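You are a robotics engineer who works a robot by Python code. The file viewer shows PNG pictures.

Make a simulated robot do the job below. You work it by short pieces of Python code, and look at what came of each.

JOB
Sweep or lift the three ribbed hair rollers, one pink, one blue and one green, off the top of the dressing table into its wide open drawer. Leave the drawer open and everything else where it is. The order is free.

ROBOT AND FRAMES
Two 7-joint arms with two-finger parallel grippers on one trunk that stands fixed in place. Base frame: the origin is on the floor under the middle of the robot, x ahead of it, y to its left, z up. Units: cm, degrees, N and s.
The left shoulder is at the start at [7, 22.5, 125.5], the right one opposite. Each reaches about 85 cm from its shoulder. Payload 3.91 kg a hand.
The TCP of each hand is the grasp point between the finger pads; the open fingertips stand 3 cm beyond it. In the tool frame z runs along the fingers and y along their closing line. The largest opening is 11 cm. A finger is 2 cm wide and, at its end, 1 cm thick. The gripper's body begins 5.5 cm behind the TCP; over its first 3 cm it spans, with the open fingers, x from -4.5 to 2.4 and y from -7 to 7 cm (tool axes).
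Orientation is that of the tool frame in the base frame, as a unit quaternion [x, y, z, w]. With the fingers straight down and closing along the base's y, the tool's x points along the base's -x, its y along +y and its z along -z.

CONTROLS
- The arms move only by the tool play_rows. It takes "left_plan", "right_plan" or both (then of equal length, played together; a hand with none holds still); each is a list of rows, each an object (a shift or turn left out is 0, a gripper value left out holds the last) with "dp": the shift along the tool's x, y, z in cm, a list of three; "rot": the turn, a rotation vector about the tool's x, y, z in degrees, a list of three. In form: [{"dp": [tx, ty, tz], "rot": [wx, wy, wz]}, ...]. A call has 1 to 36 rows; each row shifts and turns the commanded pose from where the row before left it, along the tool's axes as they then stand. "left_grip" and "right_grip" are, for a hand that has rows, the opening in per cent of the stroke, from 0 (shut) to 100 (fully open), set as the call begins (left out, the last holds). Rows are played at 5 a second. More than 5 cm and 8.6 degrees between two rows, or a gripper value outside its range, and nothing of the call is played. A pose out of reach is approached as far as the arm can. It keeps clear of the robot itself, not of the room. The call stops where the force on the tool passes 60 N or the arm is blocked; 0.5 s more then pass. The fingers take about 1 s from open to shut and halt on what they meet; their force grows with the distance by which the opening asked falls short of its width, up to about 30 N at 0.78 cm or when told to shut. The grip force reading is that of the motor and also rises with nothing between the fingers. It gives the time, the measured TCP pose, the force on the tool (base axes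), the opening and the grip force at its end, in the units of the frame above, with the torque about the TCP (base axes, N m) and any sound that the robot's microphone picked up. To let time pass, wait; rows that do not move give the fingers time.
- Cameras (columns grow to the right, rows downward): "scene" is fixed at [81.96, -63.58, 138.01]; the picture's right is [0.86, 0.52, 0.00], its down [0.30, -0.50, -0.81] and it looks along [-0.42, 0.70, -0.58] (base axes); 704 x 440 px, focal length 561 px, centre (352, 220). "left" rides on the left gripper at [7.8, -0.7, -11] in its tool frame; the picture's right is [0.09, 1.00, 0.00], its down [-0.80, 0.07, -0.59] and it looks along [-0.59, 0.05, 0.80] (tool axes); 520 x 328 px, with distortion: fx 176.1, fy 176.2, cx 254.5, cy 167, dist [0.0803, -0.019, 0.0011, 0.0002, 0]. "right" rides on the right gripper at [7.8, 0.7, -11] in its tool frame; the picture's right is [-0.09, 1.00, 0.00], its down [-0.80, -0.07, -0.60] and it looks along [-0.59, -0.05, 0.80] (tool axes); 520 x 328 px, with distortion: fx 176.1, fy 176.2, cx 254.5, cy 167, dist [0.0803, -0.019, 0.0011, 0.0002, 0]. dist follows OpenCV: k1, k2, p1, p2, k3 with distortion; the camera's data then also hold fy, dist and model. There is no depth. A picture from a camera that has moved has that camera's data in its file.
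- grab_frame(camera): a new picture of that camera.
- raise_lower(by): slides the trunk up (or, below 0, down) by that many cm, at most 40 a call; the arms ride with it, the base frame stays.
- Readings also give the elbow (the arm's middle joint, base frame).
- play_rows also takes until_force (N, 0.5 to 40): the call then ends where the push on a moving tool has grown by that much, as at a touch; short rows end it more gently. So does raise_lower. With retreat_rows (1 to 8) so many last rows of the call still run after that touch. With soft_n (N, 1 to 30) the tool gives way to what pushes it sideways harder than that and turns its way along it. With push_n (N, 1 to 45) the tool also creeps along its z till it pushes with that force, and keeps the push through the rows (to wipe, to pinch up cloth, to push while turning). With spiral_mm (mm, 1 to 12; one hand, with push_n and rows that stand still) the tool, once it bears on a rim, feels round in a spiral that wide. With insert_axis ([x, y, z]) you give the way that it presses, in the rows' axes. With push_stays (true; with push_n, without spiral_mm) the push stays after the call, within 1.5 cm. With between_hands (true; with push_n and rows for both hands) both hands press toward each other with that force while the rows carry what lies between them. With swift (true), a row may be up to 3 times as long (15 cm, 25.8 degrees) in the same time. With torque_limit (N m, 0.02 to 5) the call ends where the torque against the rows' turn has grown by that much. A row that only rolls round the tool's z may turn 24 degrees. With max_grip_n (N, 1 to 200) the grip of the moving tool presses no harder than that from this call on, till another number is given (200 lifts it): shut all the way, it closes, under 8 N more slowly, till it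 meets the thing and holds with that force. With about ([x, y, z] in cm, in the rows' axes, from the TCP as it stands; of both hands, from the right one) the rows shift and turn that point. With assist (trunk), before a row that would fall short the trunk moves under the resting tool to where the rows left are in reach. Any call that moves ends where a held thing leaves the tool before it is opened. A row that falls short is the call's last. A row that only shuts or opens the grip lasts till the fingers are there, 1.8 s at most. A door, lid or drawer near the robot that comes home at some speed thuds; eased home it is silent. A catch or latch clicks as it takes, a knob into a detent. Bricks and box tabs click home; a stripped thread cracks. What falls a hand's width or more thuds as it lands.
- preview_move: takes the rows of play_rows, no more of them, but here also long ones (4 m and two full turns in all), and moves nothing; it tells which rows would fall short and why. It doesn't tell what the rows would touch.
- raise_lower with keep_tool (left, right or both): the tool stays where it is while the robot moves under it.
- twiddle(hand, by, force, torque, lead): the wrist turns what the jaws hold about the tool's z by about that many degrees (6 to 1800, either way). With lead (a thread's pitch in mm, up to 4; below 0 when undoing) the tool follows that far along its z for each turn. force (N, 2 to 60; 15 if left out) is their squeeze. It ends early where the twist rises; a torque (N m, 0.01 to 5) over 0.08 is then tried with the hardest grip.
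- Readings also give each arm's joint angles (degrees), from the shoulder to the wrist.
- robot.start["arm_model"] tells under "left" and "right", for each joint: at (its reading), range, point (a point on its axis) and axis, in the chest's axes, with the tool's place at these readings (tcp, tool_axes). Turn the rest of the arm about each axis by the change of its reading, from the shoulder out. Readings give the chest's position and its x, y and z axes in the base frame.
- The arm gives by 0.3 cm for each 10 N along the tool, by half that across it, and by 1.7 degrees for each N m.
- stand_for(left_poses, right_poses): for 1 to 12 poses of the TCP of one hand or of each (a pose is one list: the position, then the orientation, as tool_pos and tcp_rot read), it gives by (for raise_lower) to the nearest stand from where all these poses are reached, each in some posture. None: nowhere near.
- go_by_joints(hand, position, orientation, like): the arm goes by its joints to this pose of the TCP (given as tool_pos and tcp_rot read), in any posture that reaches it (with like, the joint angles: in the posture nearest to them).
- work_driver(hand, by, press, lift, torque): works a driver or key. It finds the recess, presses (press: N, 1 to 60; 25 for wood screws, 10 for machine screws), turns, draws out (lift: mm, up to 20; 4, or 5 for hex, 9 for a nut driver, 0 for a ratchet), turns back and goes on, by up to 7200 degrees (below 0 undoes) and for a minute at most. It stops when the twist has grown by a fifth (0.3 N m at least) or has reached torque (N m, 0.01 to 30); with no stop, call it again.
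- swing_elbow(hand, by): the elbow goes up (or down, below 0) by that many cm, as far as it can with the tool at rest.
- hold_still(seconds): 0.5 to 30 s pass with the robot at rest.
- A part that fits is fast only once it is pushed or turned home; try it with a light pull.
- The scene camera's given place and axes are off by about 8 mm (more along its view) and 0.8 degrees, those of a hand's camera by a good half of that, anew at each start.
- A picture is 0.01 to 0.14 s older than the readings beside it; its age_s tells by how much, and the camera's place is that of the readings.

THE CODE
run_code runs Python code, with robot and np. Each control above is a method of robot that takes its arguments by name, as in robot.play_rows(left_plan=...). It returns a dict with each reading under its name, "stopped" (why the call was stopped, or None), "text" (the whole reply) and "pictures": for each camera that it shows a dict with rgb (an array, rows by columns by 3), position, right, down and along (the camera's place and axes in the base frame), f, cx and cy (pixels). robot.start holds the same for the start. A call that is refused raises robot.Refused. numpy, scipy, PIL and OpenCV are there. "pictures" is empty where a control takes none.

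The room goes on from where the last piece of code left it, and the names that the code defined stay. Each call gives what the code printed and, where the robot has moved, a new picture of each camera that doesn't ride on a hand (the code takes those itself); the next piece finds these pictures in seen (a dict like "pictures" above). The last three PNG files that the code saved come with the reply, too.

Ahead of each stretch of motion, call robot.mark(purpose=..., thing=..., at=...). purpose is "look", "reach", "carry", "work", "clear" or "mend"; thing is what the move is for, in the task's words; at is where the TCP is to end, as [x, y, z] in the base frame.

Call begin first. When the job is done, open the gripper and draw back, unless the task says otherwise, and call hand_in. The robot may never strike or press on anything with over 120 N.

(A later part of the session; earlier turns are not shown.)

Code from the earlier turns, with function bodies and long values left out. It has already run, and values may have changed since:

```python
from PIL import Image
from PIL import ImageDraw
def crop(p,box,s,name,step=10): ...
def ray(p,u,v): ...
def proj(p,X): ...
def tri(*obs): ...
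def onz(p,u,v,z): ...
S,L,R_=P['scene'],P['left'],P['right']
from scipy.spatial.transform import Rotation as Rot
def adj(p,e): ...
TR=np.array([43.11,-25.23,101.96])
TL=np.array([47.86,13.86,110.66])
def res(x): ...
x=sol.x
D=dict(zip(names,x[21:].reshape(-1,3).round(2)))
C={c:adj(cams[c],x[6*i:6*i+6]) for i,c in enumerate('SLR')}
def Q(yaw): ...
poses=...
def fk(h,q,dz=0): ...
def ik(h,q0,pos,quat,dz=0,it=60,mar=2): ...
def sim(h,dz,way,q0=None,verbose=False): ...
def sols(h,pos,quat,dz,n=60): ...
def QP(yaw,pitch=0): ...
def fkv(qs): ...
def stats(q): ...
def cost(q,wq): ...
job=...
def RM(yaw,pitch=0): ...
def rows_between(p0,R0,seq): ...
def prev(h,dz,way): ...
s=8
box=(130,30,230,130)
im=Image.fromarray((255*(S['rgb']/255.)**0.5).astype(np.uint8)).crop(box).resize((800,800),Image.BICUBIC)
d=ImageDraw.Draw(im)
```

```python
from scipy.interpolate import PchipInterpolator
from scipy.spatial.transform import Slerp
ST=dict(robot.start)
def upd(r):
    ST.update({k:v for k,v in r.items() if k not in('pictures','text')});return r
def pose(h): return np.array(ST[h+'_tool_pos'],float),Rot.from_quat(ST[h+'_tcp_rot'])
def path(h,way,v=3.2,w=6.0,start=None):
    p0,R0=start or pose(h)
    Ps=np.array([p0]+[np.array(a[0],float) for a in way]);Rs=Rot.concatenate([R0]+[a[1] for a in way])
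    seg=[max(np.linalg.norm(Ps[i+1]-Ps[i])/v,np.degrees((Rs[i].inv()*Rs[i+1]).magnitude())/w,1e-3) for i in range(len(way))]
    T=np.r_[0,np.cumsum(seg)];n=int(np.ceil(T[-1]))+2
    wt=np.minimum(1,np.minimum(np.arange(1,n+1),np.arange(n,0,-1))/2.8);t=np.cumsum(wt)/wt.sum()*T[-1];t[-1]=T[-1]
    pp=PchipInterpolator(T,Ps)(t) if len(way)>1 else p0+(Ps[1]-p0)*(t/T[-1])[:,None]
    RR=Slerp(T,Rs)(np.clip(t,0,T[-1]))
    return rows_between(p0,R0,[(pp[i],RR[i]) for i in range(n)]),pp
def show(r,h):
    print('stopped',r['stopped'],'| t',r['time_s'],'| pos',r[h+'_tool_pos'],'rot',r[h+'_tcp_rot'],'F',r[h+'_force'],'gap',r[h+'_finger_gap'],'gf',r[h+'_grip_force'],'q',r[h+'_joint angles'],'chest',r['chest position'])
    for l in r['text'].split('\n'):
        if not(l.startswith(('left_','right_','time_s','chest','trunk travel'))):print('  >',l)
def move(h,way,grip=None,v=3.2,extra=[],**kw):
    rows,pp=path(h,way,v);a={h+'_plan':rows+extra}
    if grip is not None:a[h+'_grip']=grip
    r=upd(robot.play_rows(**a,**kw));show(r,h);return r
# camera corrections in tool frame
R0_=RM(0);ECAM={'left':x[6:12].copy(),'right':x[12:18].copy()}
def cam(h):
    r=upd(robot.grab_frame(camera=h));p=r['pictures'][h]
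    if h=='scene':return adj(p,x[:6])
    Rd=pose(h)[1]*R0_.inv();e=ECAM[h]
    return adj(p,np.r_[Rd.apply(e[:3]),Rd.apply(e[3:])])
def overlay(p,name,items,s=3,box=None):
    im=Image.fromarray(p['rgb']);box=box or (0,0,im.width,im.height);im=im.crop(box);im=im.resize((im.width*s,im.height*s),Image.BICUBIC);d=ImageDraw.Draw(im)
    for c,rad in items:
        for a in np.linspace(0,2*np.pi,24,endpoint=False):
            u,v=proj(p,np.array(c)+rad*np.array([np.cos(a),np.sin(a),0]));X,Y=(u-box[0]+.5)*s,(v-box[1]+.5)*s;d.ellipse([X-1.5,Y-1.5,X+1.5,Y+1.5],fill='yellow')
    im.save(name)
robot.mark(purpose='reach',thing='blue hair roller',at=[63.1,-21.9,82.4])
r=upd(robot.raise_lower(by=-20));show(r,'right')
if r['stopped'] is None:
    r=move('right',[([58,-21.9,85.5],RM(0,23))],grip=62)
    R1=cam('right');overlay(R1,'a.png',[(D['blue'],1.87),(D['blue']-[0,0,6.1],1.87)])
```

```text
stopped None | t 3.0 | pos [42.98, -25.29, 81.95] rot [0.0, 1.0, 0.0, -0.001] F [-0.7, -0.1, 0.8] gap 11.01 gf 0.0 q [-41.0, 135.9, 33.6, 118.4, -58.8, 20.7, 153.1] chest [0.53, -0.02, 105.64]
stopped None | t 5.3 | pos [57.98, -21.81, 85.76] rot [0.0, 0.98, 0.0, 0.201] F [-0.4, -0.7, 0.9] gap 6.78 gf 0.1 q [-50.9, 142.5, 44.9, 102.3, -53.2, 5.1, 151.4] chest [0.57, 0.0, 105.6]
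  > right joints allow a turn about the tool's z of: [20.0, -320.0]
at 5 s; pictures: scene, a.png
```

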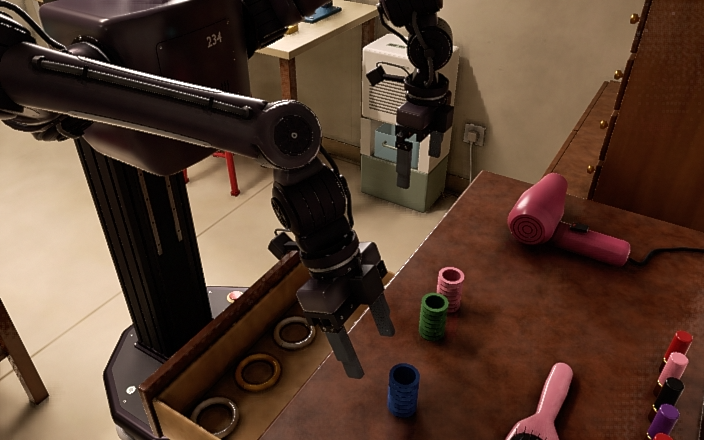

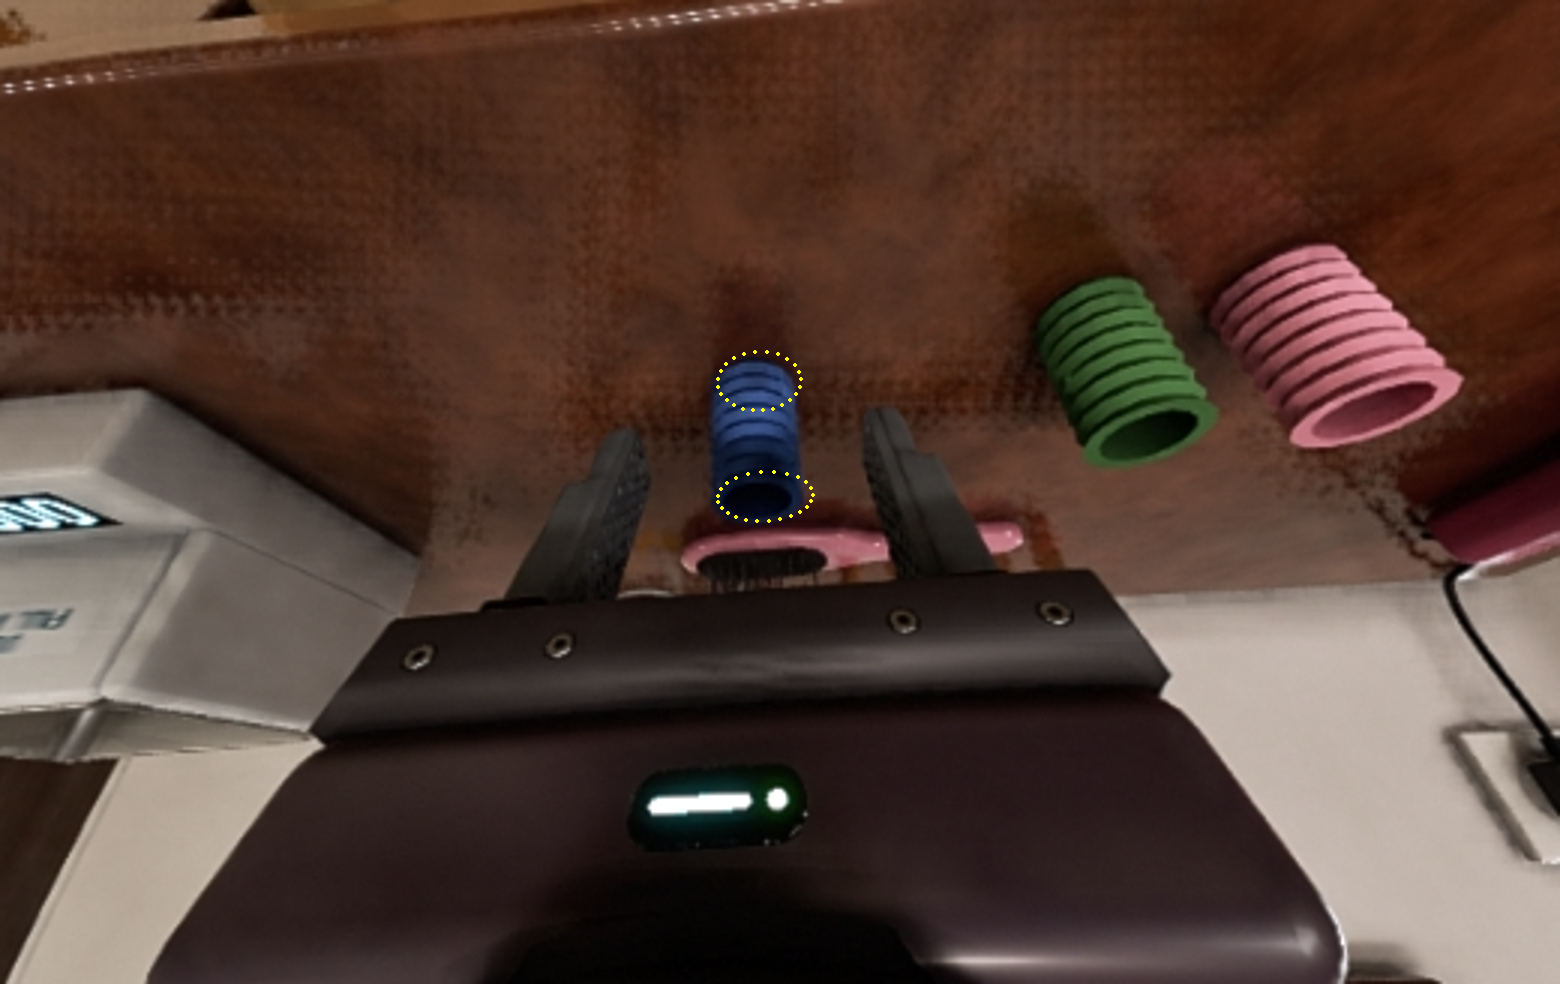

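```python
L1=cam('left');S1=cam('scene')
g=lambda p:dict(p,rgb=(255*(p['rgb']/255.)**0.7).astype(np.uint8))
crop(g(R1),(225,110,285,185),12,'a.png',5)
crop(R1,(335,75,495,165),8,'b.png',10)
overlay(L1,'c.png',[(D[k]-[0,0,h_],1.87) for k in('blue','green','pink') for h_ in(0,6.1)])
print(ST['left_tool_pos'])
for k in('blue','green','pink'):print(k,proj(R1,D[k]).round(1),proj(L1,D[k]).round(1))
```

```text
[47.68, 13.88, 90.81]
blue [254.6 165.6] [  4.9 200.5]
green [386.3 144. ] [ 98.5 194.7]
pink [463.6 135.2] [145.1 195.1]
at 5 s; pictures: a.png, b.png, c.png
```

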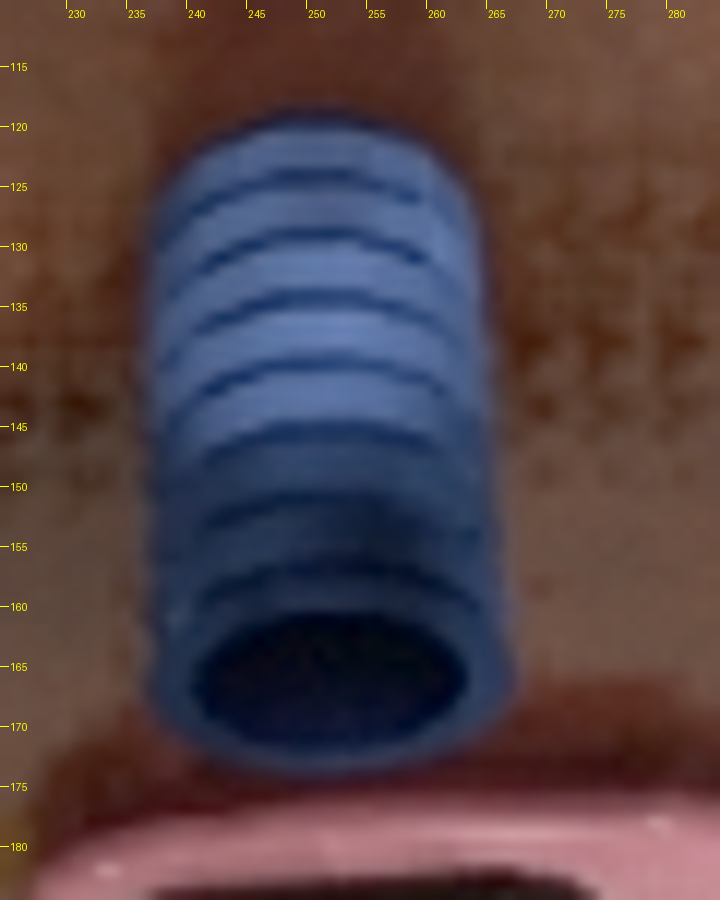

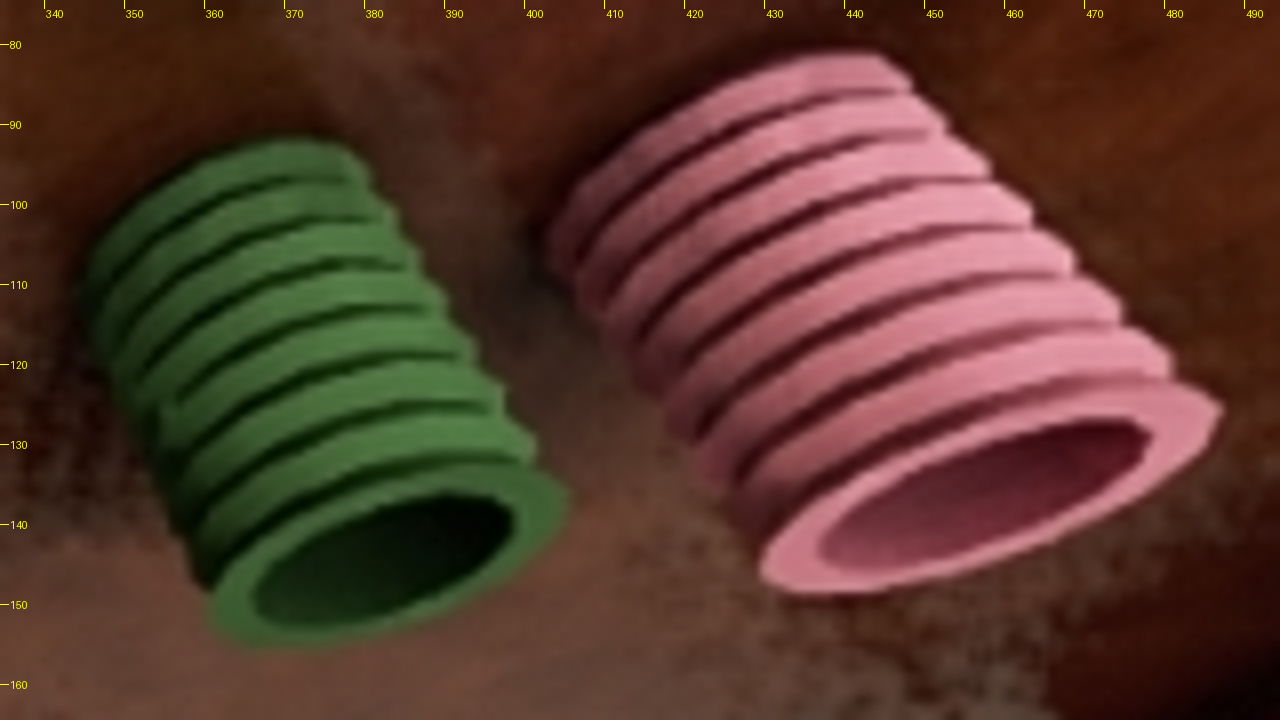

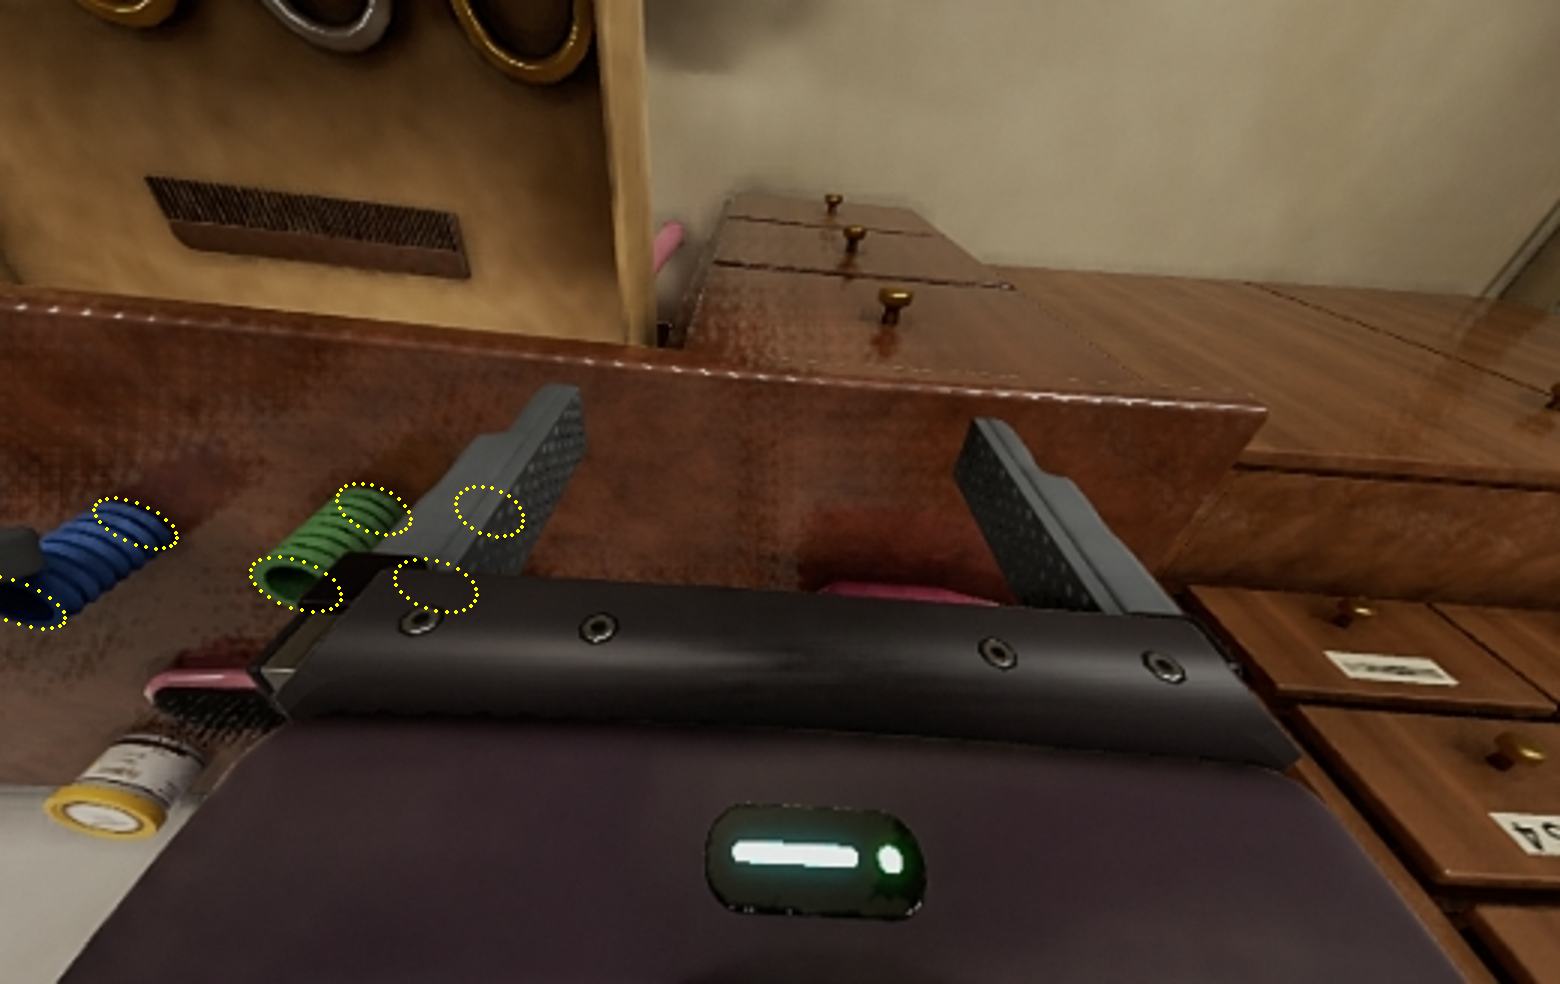

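```python
for k,uv,su in(('blue',(251.9,166.4),(404,375)),('green',(382.3,144.6),(434.5,301.5)),('pink',(457.2,136.4),(450.7,274.7))):
    print(k,onz(R1,*uv,82.05),tri((R1,*uv),(C['S'],*su)),D[k])
print('bottom near',onz(R1,250.3,119.2,76),onz(R1,250.3,119.2,75.75))
Bl=onz(R1,251.9,166.4,82.05)
tgt=[Bl[0]-0.7,Bl[1],82.2];print(tgt)
robot.mark(purpose='reach',thing='blue hair roller',at=[float(a) for a in tgt])
r=move('right',[(tgt,RM(0,23))],v=2.0)
if r['stopped'] is None and np.linalg.norm(pose('right')[0]-tgt)<0.7:
    r=upd(robot.play_rows(right_plan=[{}],right_grip=0,max_grip_n=10));show(r,'right')
R2=cam('right');overlay(g(R2),'a.png',[(Bl,1.85)])
```

```text
blue [ 63.9  -22.21  82.05] (array([ 63.8 , -22.11,  82.18]), [0.11, 0.11]) [ 63.77 -21.88  82.05]
green [61.64 -8.77 82.05] (array([61.65, -8.65, 82.14]), [0.14, 0.14]) [61.59 -8.43 82.06]
pink [61.34 -2.4  82.05] (array([61.34, -2.28, 82.14]), [0.14, 0.14]) [61.23 -1.96 82.05]
bottom near [ 62.24 -22.04  76.  ] [ 62.49 -22.06  75.75]
[np.float64(63.199999999999996), np.float64(-22.21), 82.2]
stopped None | t 6.9 | pos [63.22, -22.31, 82.07] rot [-0.001, 0.98, 0.001, 0.198] F [0.7, 0.5, 0.0] gap 6.78 gf 0.0 q [-62.3, 146.2, 48.7, 87.8, -51.4, 5.1, 144.4] chest [0.36, 0.0, 105.54]
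  > right joints allow a turn about the tool's z of: [30.0, -310.0]
stopped None | t 9.8 | pos [63.38, -22.39, 82.11] rot [-0.001, 0.98, 0.0, 0.2] F [0.7, 0.0, -0.3] gap 3.72 gf 8.7 q [-62.2, 146.2, 48.6, 87.8, -51.3, 5.1, 144.4] chest [0.37, 0.01, 105.53]
  > right joints allow a turn about the tool's z of: [30.0, -310.0]
at 10 s; pictures: scene, a.png
```

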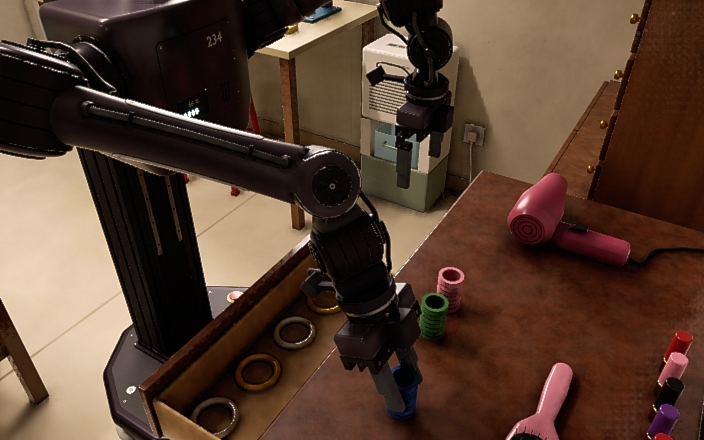

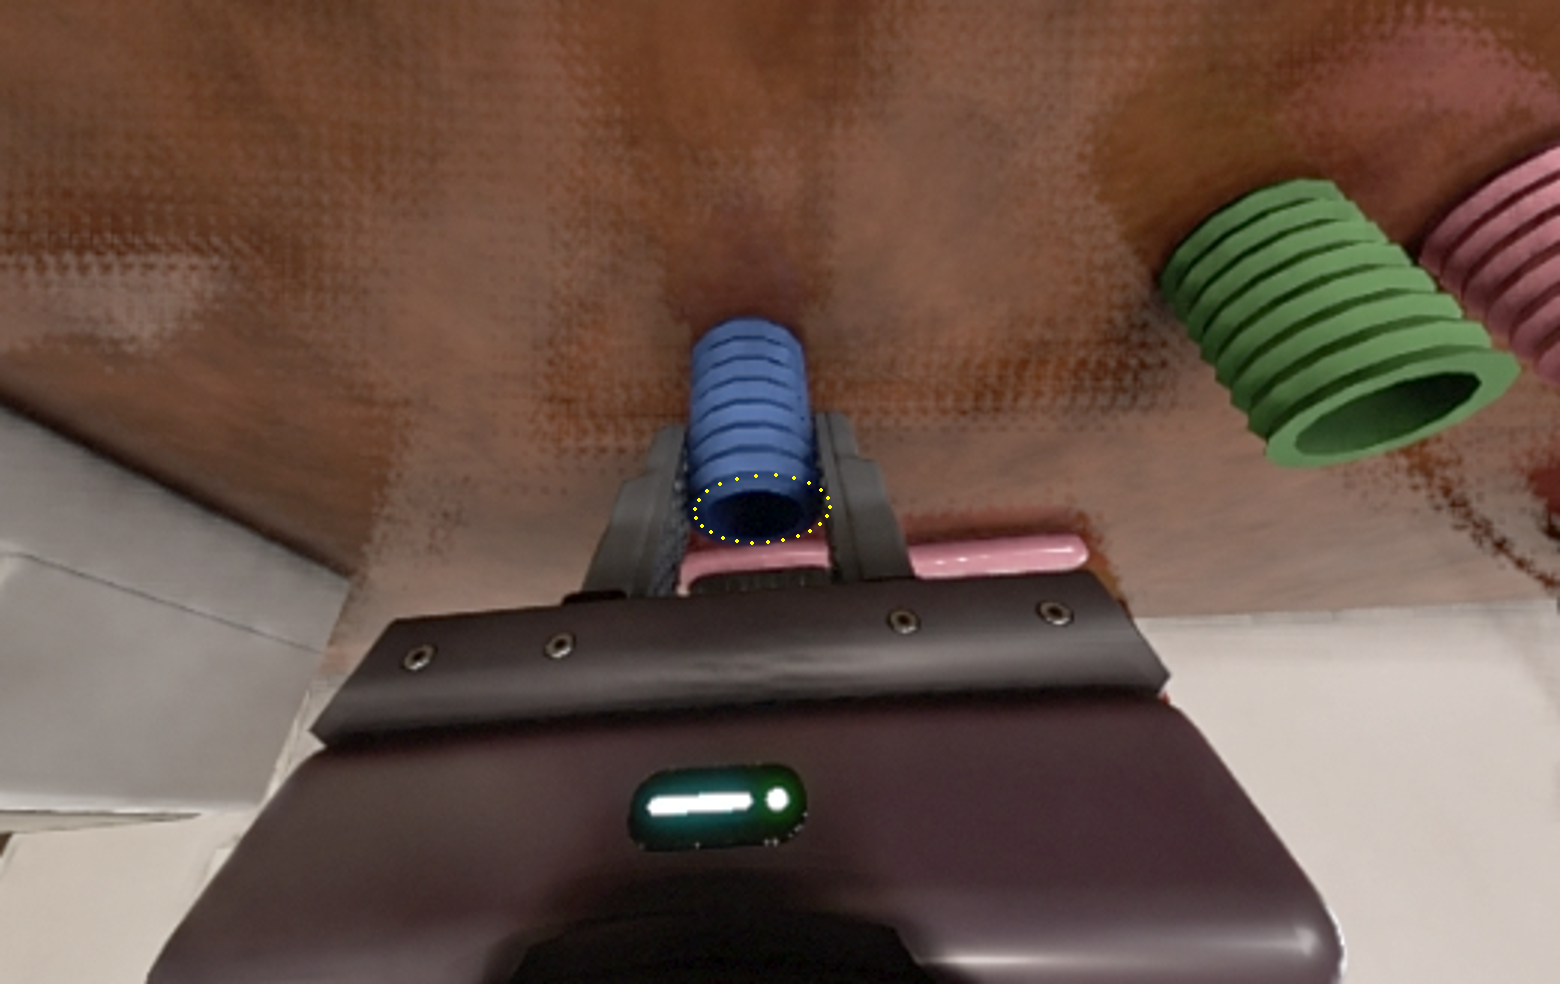

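```python
robot.mark(purpose='carry',thing='blue hair roller',at=[46.7,-28.5,68.8])
Rr=RM(0,23)
wy=[([62.3,-22.7,85],Rr),([49.5,-27.6,85],Rr),([46.7,-28.5,81],Rr),([46.7,-28.5,71.5],Rr)]
rows,pp=path('right',wy,3.0);print(pp.round(1).tolist());pv=robot.preview_move(right_plan=rows)['text'];print(pv)
if 'every row' in pv:
    r=move('right',wy,v=3.0)
    R3=cam('right');overlay(g(R3),'a.png',[([47.2,-28.5,62.6],1.85)]+[(D[k],3.75) for k in('b2','b3','b4')]+[(D['c1'],0.1)])
    S3=cam('scene');crop(g(S3),(120,230,400,440),4,'b.png',20)
```

```text
[[63.1, -22.5, 83.3], [62.3, -22.7, 85.0], [60.5, -23.3, 85.0], [57.7, -24.4, 85.0], [54.6, -25.7, 85.0], [51.7, -26.8, 85.0], [49.3, -27.7, 85.0], [47.3, -28.3, 83.0], [46.7, -28.5, 80.2], [46.7, -28.5, 77.6], [46.7, -28.5, 74.8], [46.7, -28.5, 72.6], [46.7, -28.5, 71.5]]
every row is in reach
stopped None | t 12.9 | pos [46.5, -28.32, 71.47] rot [-0.001, 0.98, 0.0, 0.2] F [0.2, 0.1, 0.2] gap 3.69 gf 8.3 q [-57.4, 123.2, 29.3, 120.0, -39.4, -18.7, 141.4] chest [0.41, -0.06, 105.46]
  > right joints allow a turn about the tool's z of: [30.0, -320.0]
at 13 s; pictures: scene, a.png, b.png
```

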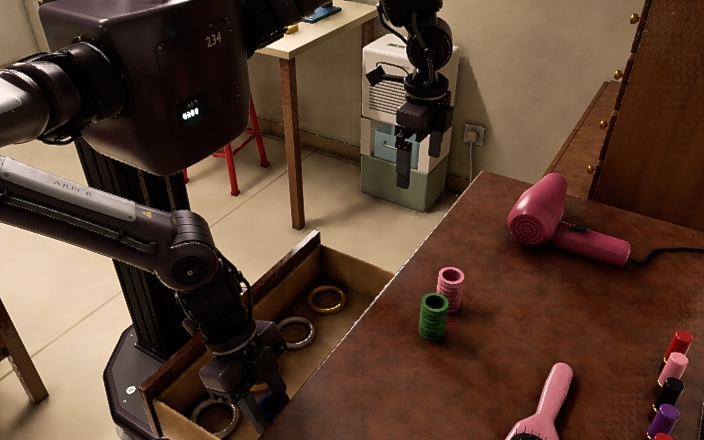

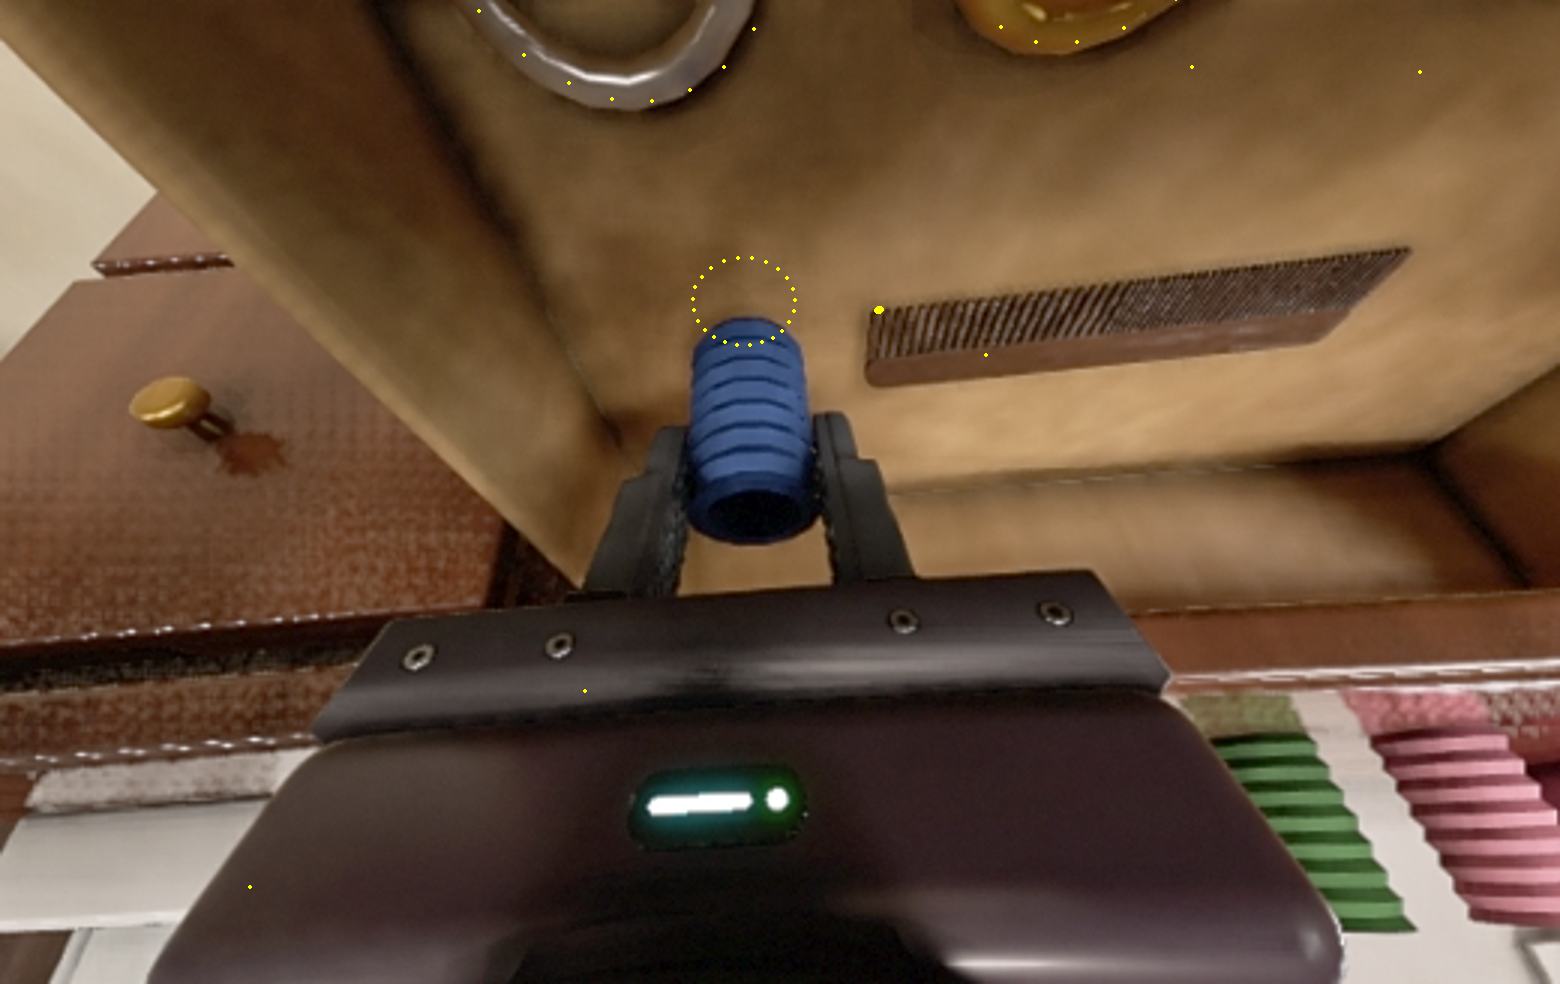

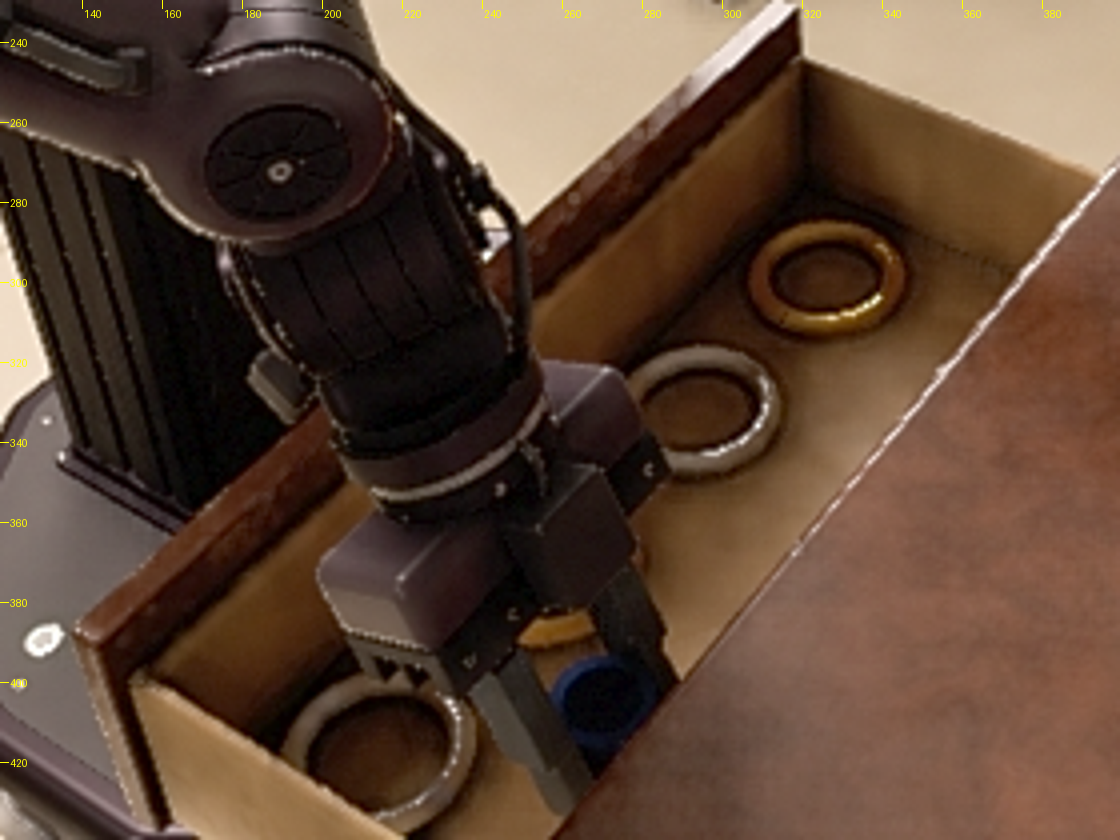

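```python
def down(h,steps,f=3):
    Rc=pose(h)[1]
    rows=[{'dp':Rc.inv().apply([0,0,-s]).round(4).tolist()} for s in steps]
    r=upd(robot.play_rows(**{h+'_plan':rows},until_force=f));show(r,h);return r
r=down('right',[.5]*4+[.3]+[.2]*7)
R4=cam('right');overlay(g(R4),'a.png',[(pose('right')[0]+[0.55,0,-6.1],1.85)])
```

```text
stopped stopped in row 8 (right hand): the force on the tool changed by as much as was asked; the commanded pose now lies on the row's line, as far along as the tool got | t 15.0 | pos [46.38, -28.32, 68.83] rot [-0.001, 0.98, 0.0, 0.2] F [-0.4, 0.0, 0.2] gap 3.69 gf 8.9 q [-60.2, 126.8, 25.9, 118.0, -33.4, -19.9, 141.7] chest [0.31, -0.15, 105.24]
  > right joints allow a turn about the tool's z of: [30.0, -320.0]
  > stopped in row 8 (right hand): the force on the tool changed by as much as was asked; the commanded pose now lies on the row's line, as far along as the tool got
at 15 s; pictures: scene, a.png
```

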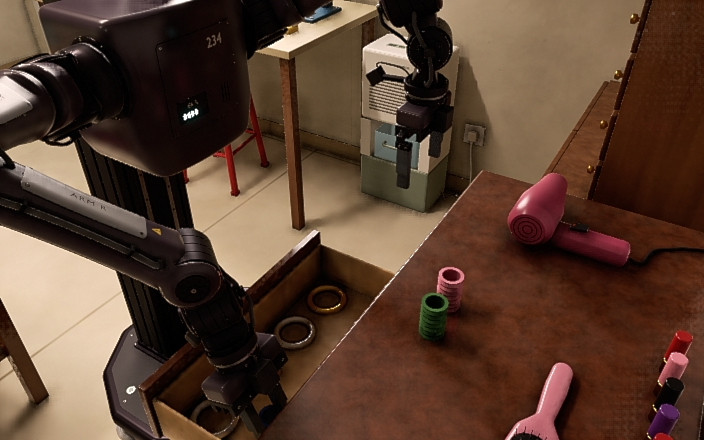

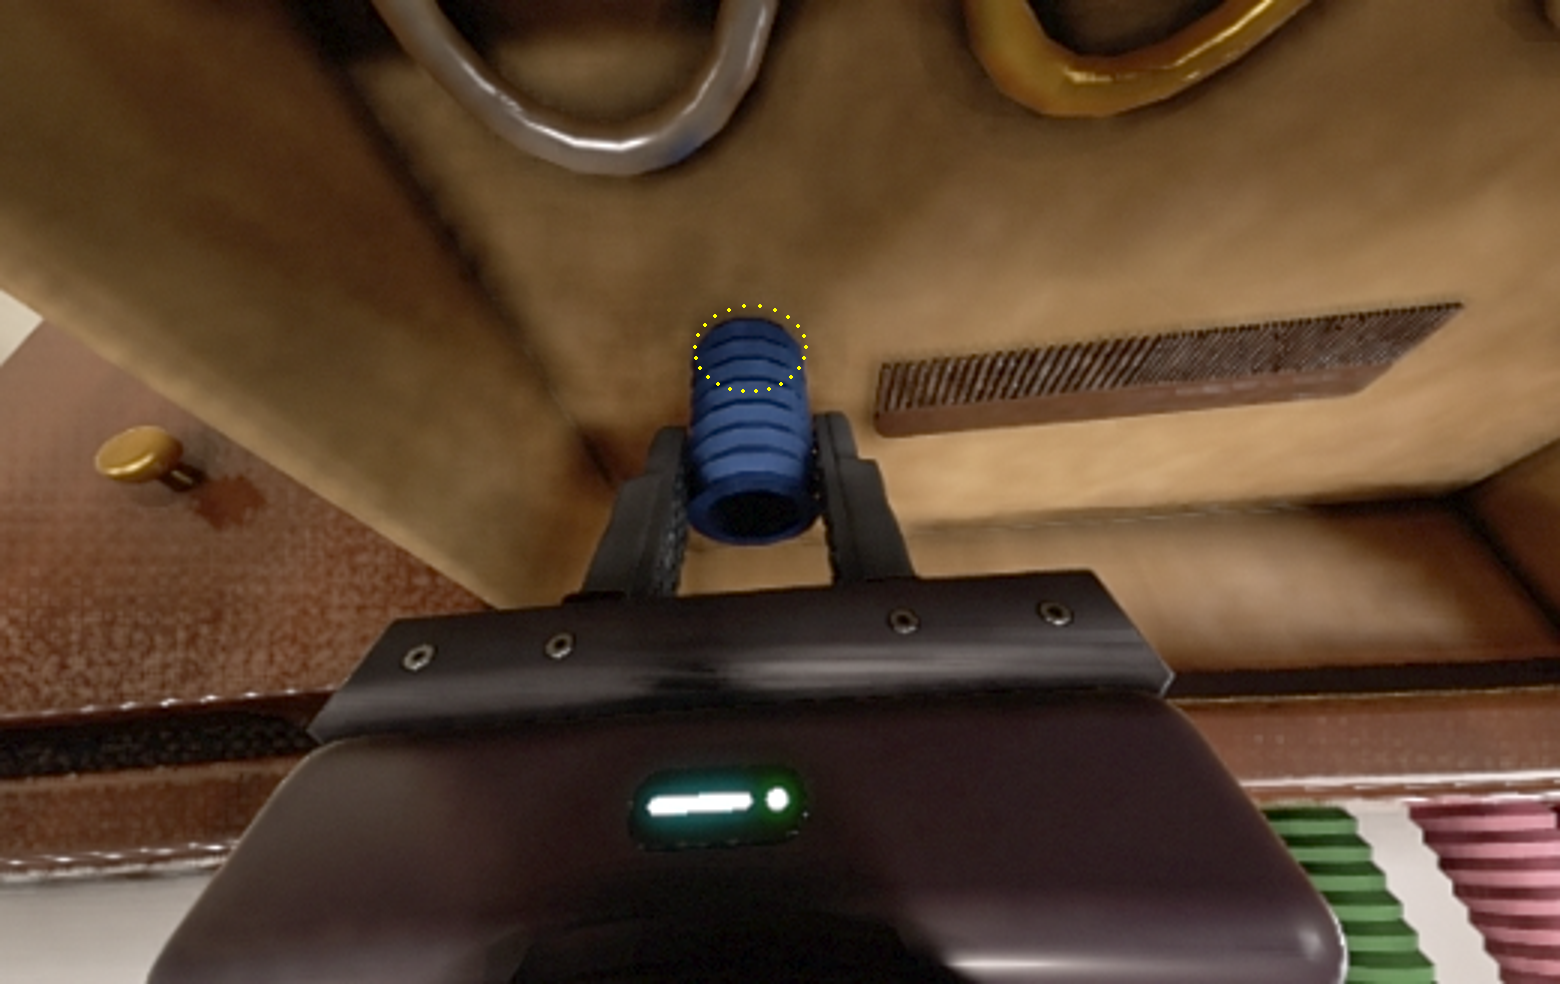

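```python
robot.mark(purpose='clear',thing='blue hair roller',at=[43,-33,90])
r=upd(robot.play_rows(right_plan=[{}],right_grip=52));show(r,'right')
p=pose('right')[0]
wy=[(p+[-0.7,0,6],RM(0,23)),([43,-33,90],RM(0,12))]
pv=robot.preview_move(right_plan=path('right',wy)[0])['text'];print(pv)
if r['right_finger_gap']>5 and 'every row' in pv:
    r=move('right',wy)
    Pk=np.array([61.33,-2.25,82.1]);Gr=np.array([61.64,-8.62,82.1])
    Rl=RM(-40,14);zl=Rl.apply([0,0,1]);fl=np.array([np.cos(np.radians(-40)),np.sin(np.radians(-40)),0])
    gp=Pk-0.35*fl+[0,0,0.1];pre_=gp-5.5*zl-1.0*fl;print(gp,pre_)
    wy=[(pre_,Rl)]
    pv=robot.preview_move(left_plan=path('left',wy+[(gp,Rl)])[0])['text'];print(pv)
    if r['stopped'] is None and 'every row' in pv:
        robot.mark(purpose='reach',thing='pink hair roller',at=gp.round(1).tolist())
        r=move('left',wy,grip=52)
        L2=cam('left');overlay(L2,'a.png',[(Pk,1.87),(Gr,1.87)])
```

```text
stopped None | t 15.7 | pos [46.37, -28.45, 68.9] rot [0.001, 0.98, 0.001, 0.199] F [0.2, -0.7, 0.4] gap 5.71 gf 0.0 q [-60.2, 126.9, 26.0, 117.8, -33.4, -19.7, 141.6] chest [0.31, -0.15, 105.24]
  > right joints allow a turn about the tool's z of: [30.0, -320.0]
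every row is in reach
stopped None | t 18.0 | pos [42.93, -32.76, 90.06] rot [0.0, 0.995, 0.0, 0.103] F [-0.8, -0.5, 1.4] gap 5.71 gf 0.0 q [-18.1, 117.6, 27.2, 122.5, -72.0, 16.5, 138.5] chest [0.27, -0.17, 105.24]
  > right joints allow a turn about the tool's z of: [30.0, -320.0]
[61.06188444 -2.02502434 82.2       ] [59.27656392 -0.52696254 87.53662649]
every row is in reach
stopped None | t 21.0 | pos [59.21, -0.43, 87.51] rot [0.338, 0.934, -0.042, 0.11] F [-0.1, 0.2, -0.1] gap 5.7 gf 0.1 q [116.6, 8.0, -117.6, 74.8, -60.4, 24.9, 121.5] chest [0.45, -0.22, 105.36]
  > left joints allow a turn about the tool's z of: [310.0, -60.0]
at 21 s; pictures: scene, a.png
```

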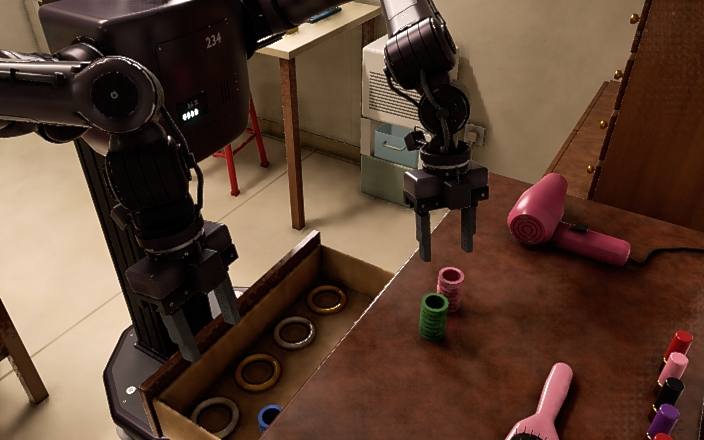

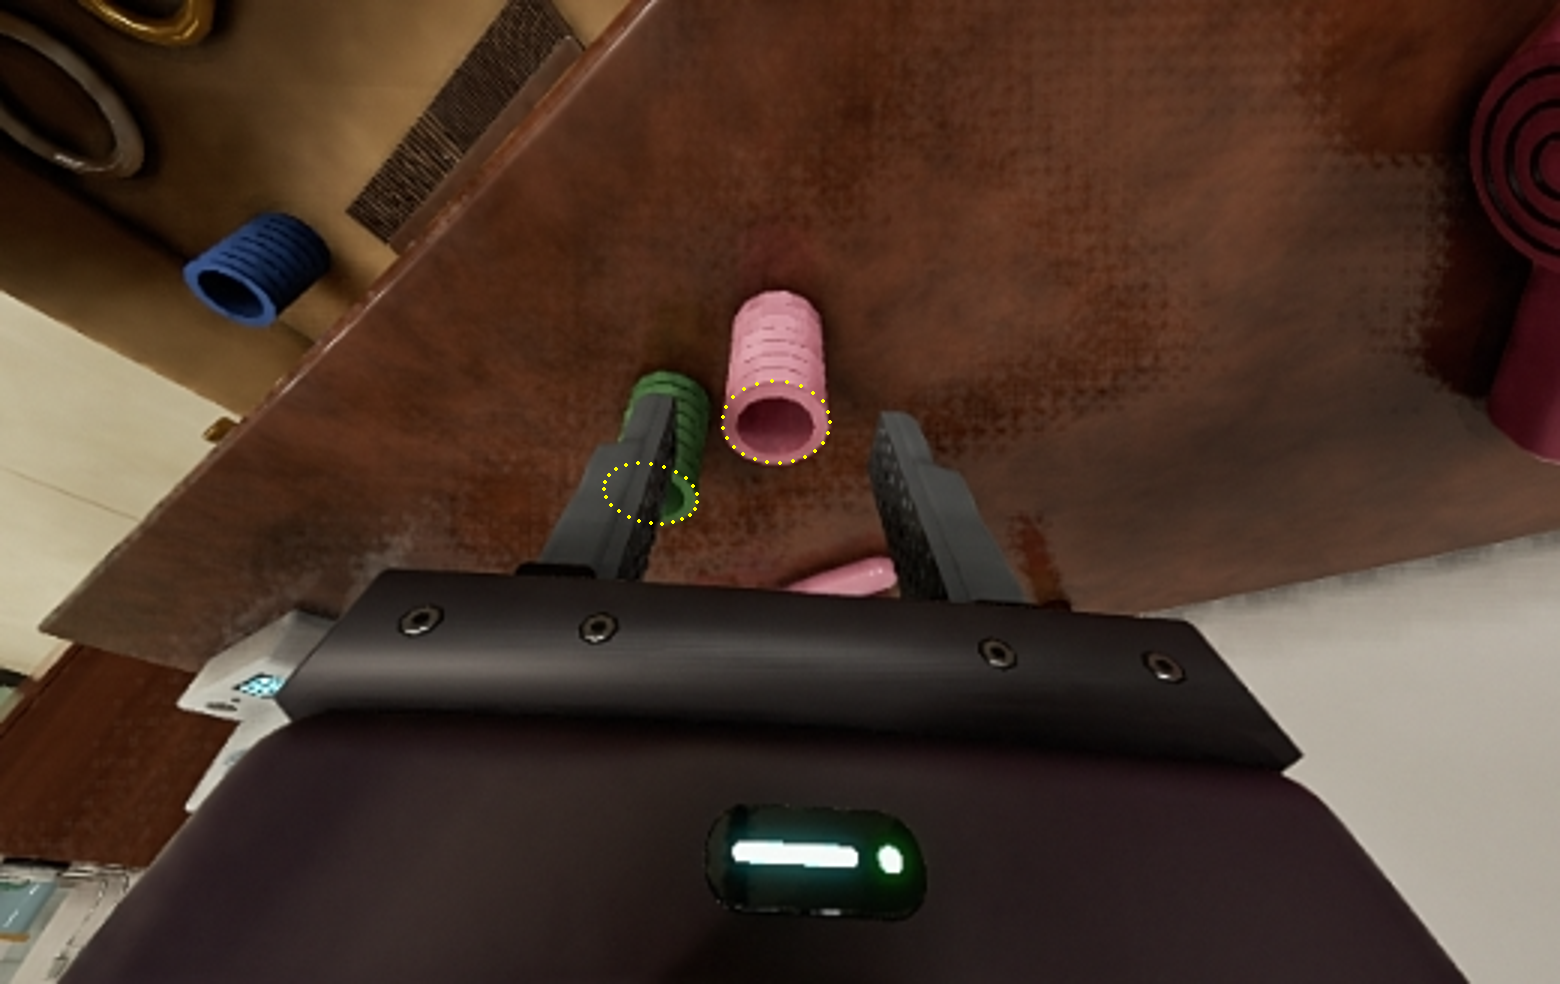

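```python
robot.mark(purpose='reach',thing='pink hair roller',at=gp.round(1).tolist())
r=move('left',[(gp,Rl)],v=2.0)
if r['stopped'] is None and np.linalg.norm(pose('left')[0]-gp)<0.7:
    r=upd(robot.play_rows(left_plan=[{}],left_grip=0,max_grip_n=10));show(r,'left')
L3=cam('left');overlay(L3,'a.png',[(Pk,1.87),(Gr,1.87)])
```

```text
stopped None | t 22.5 | pos [61.13, -1.93, 82.35] rot [0.341, 0.932, -0.043, 0.117] F [0.6, 0.0, 0.1] gap 5.7 gf 0.0 q [110.5, 3.2, -121.1, 67.8, -55.4, 23.3, 120.5] chest [0.48, -0.22, 105.29]
  > left joints allow a turn about the tool's z of: [310.0, -70.0]
stopped None | t 24.6 | pos [61.12, -1.96, 82.37] rot [0.343, 0.931, -0.041, 0.118] F [0.3, 0.3, 1.2] gap 3.72 gf 8.5 q [110.5, 3.1, -120.9, 67.8, -55.6, 23.0, 120.5] chest [0.47, -0.22, 105.3]
  > left joints allow a turn about the tool's z of: [310.0, -70.0]
at 25 s; pictures: scene, a.png
```

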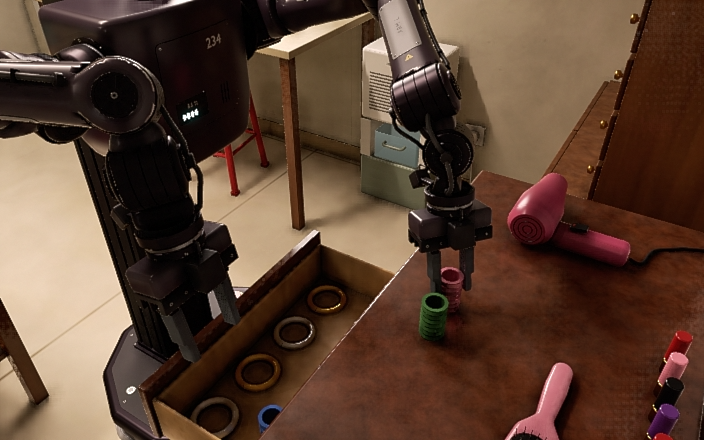

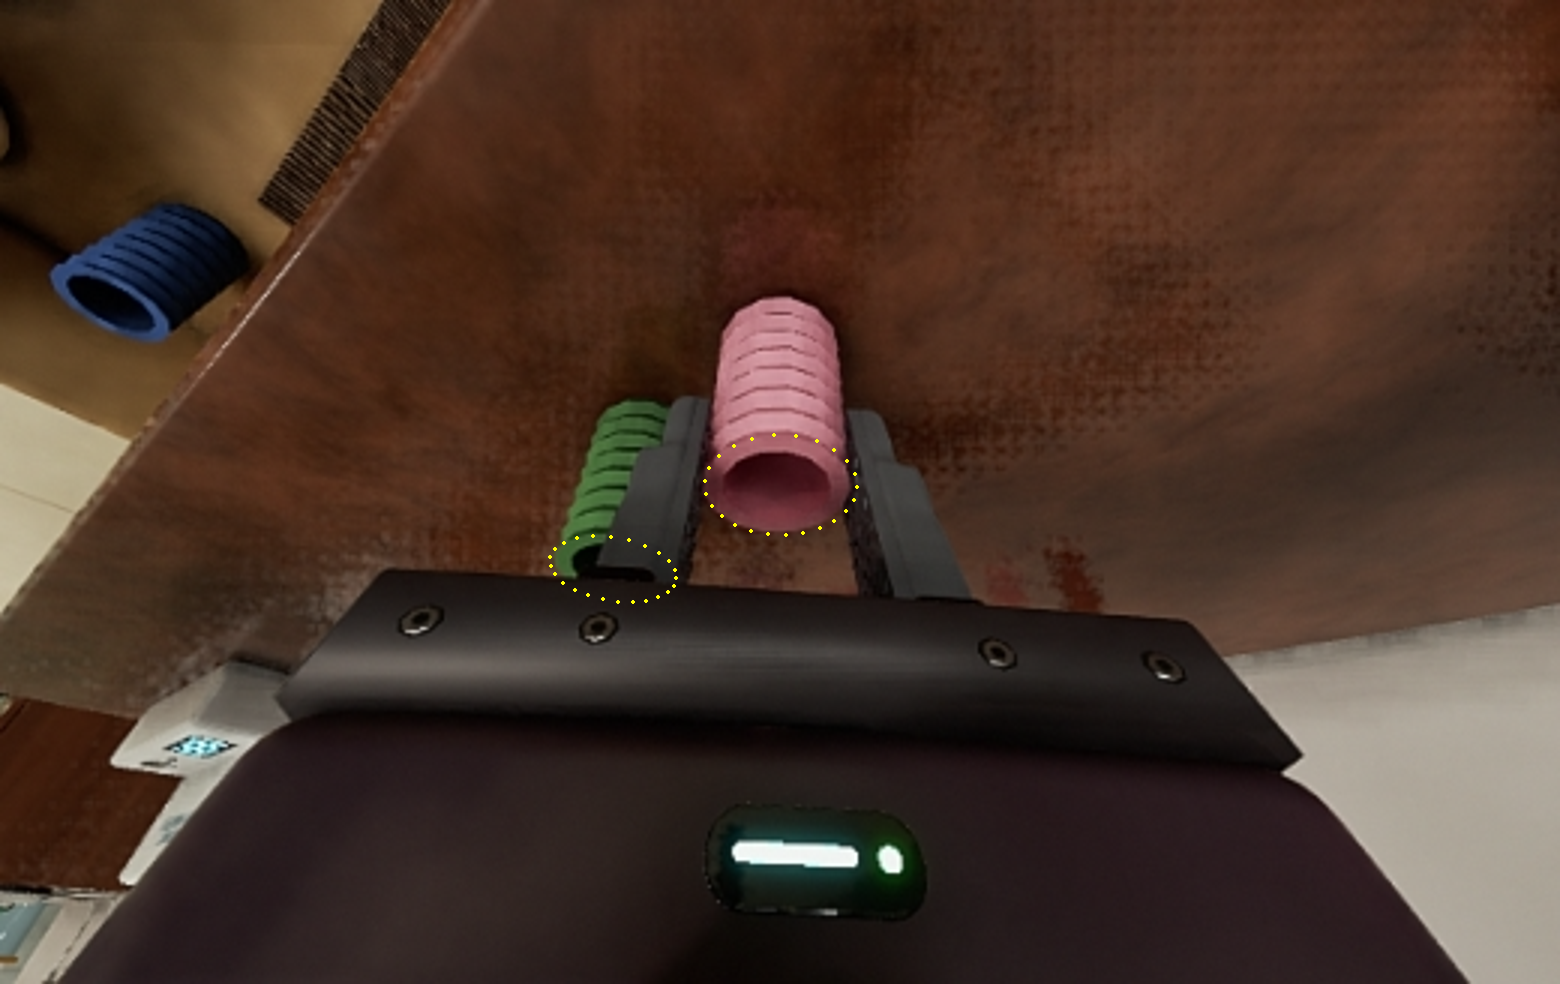

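```python
robot.mark(purpose='carry',thing='pink hair roller',at=[44.6,-0.8,69.1])
Rp=RM(-30,14)
wy=[([60,-1.6,85.2],Rl),([47.5,-0.9,85.2],RM(-32,14)),([44.6,-0.8,81],Rp),([44.6,-0.8,70.6],Rp)]
pv=robot.preview_move(left_plan=path('left',wy,3.0)[0])['text'];print(pv)
if 'every row' in pv:
    r=move('left',wy,v=3.0)
    L4=cam('left');p=pose('left')[0];overlay(g(L4),'a.png',[([p[0]+.25,p[1]-.15,62.7],1.85)])
    if r['stopped'] is None and np.linalg.norm(p-[44.6,-0.8,70.6])<0.6 and r['left_finger_gap']>3.3:
        r=down('left',[.4,.4,.3]+[.2]*6)
        L5=cam('left');overlay(g(L5),'b.png',[])
```

```text
every row is in reach
stopped None | t 27.7 | pos [44.45, -1.17, 70.54] rot [0.256, 0.959, -0.034, 0.117] F [0.2, -0.1, 0.4] gap 3.72 gf 9.2 q [101.5, 12.1, -120.6, 103.5, -52.6, -7.5, 149.5] chest [0.33, -0.12, 105.54]
  > left joints allow a turn about the tool's z of: [340.0, -30.0]
stopped stopped in row 6 (left hand): the force on the tool changed by as much as was asked; the commanded pose now lies on the row's line, as far along as the tool got | t 29.4 | pos [44.63, -0.96, 69.14] rot [0.256, 0.959, -0.031, 0.118] F [-0.1, 0.6, 0.0] gap 3.72 gf 9.0 q [98.7, 13.0, -118.9, 102.6, -54.4, -9.6, 147.7] chest [0.32, -0.09, 104.95]
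  > left joints allow a turn about the tool's z of: [340.0, -30.0]
  > stopped in row 6 (left hand): the force on the tool changed by as much as was asked; the commanded pose now lies on the row's line, as far along as the tool got
at 29 s; pictures: scene, a.png, b.png
```

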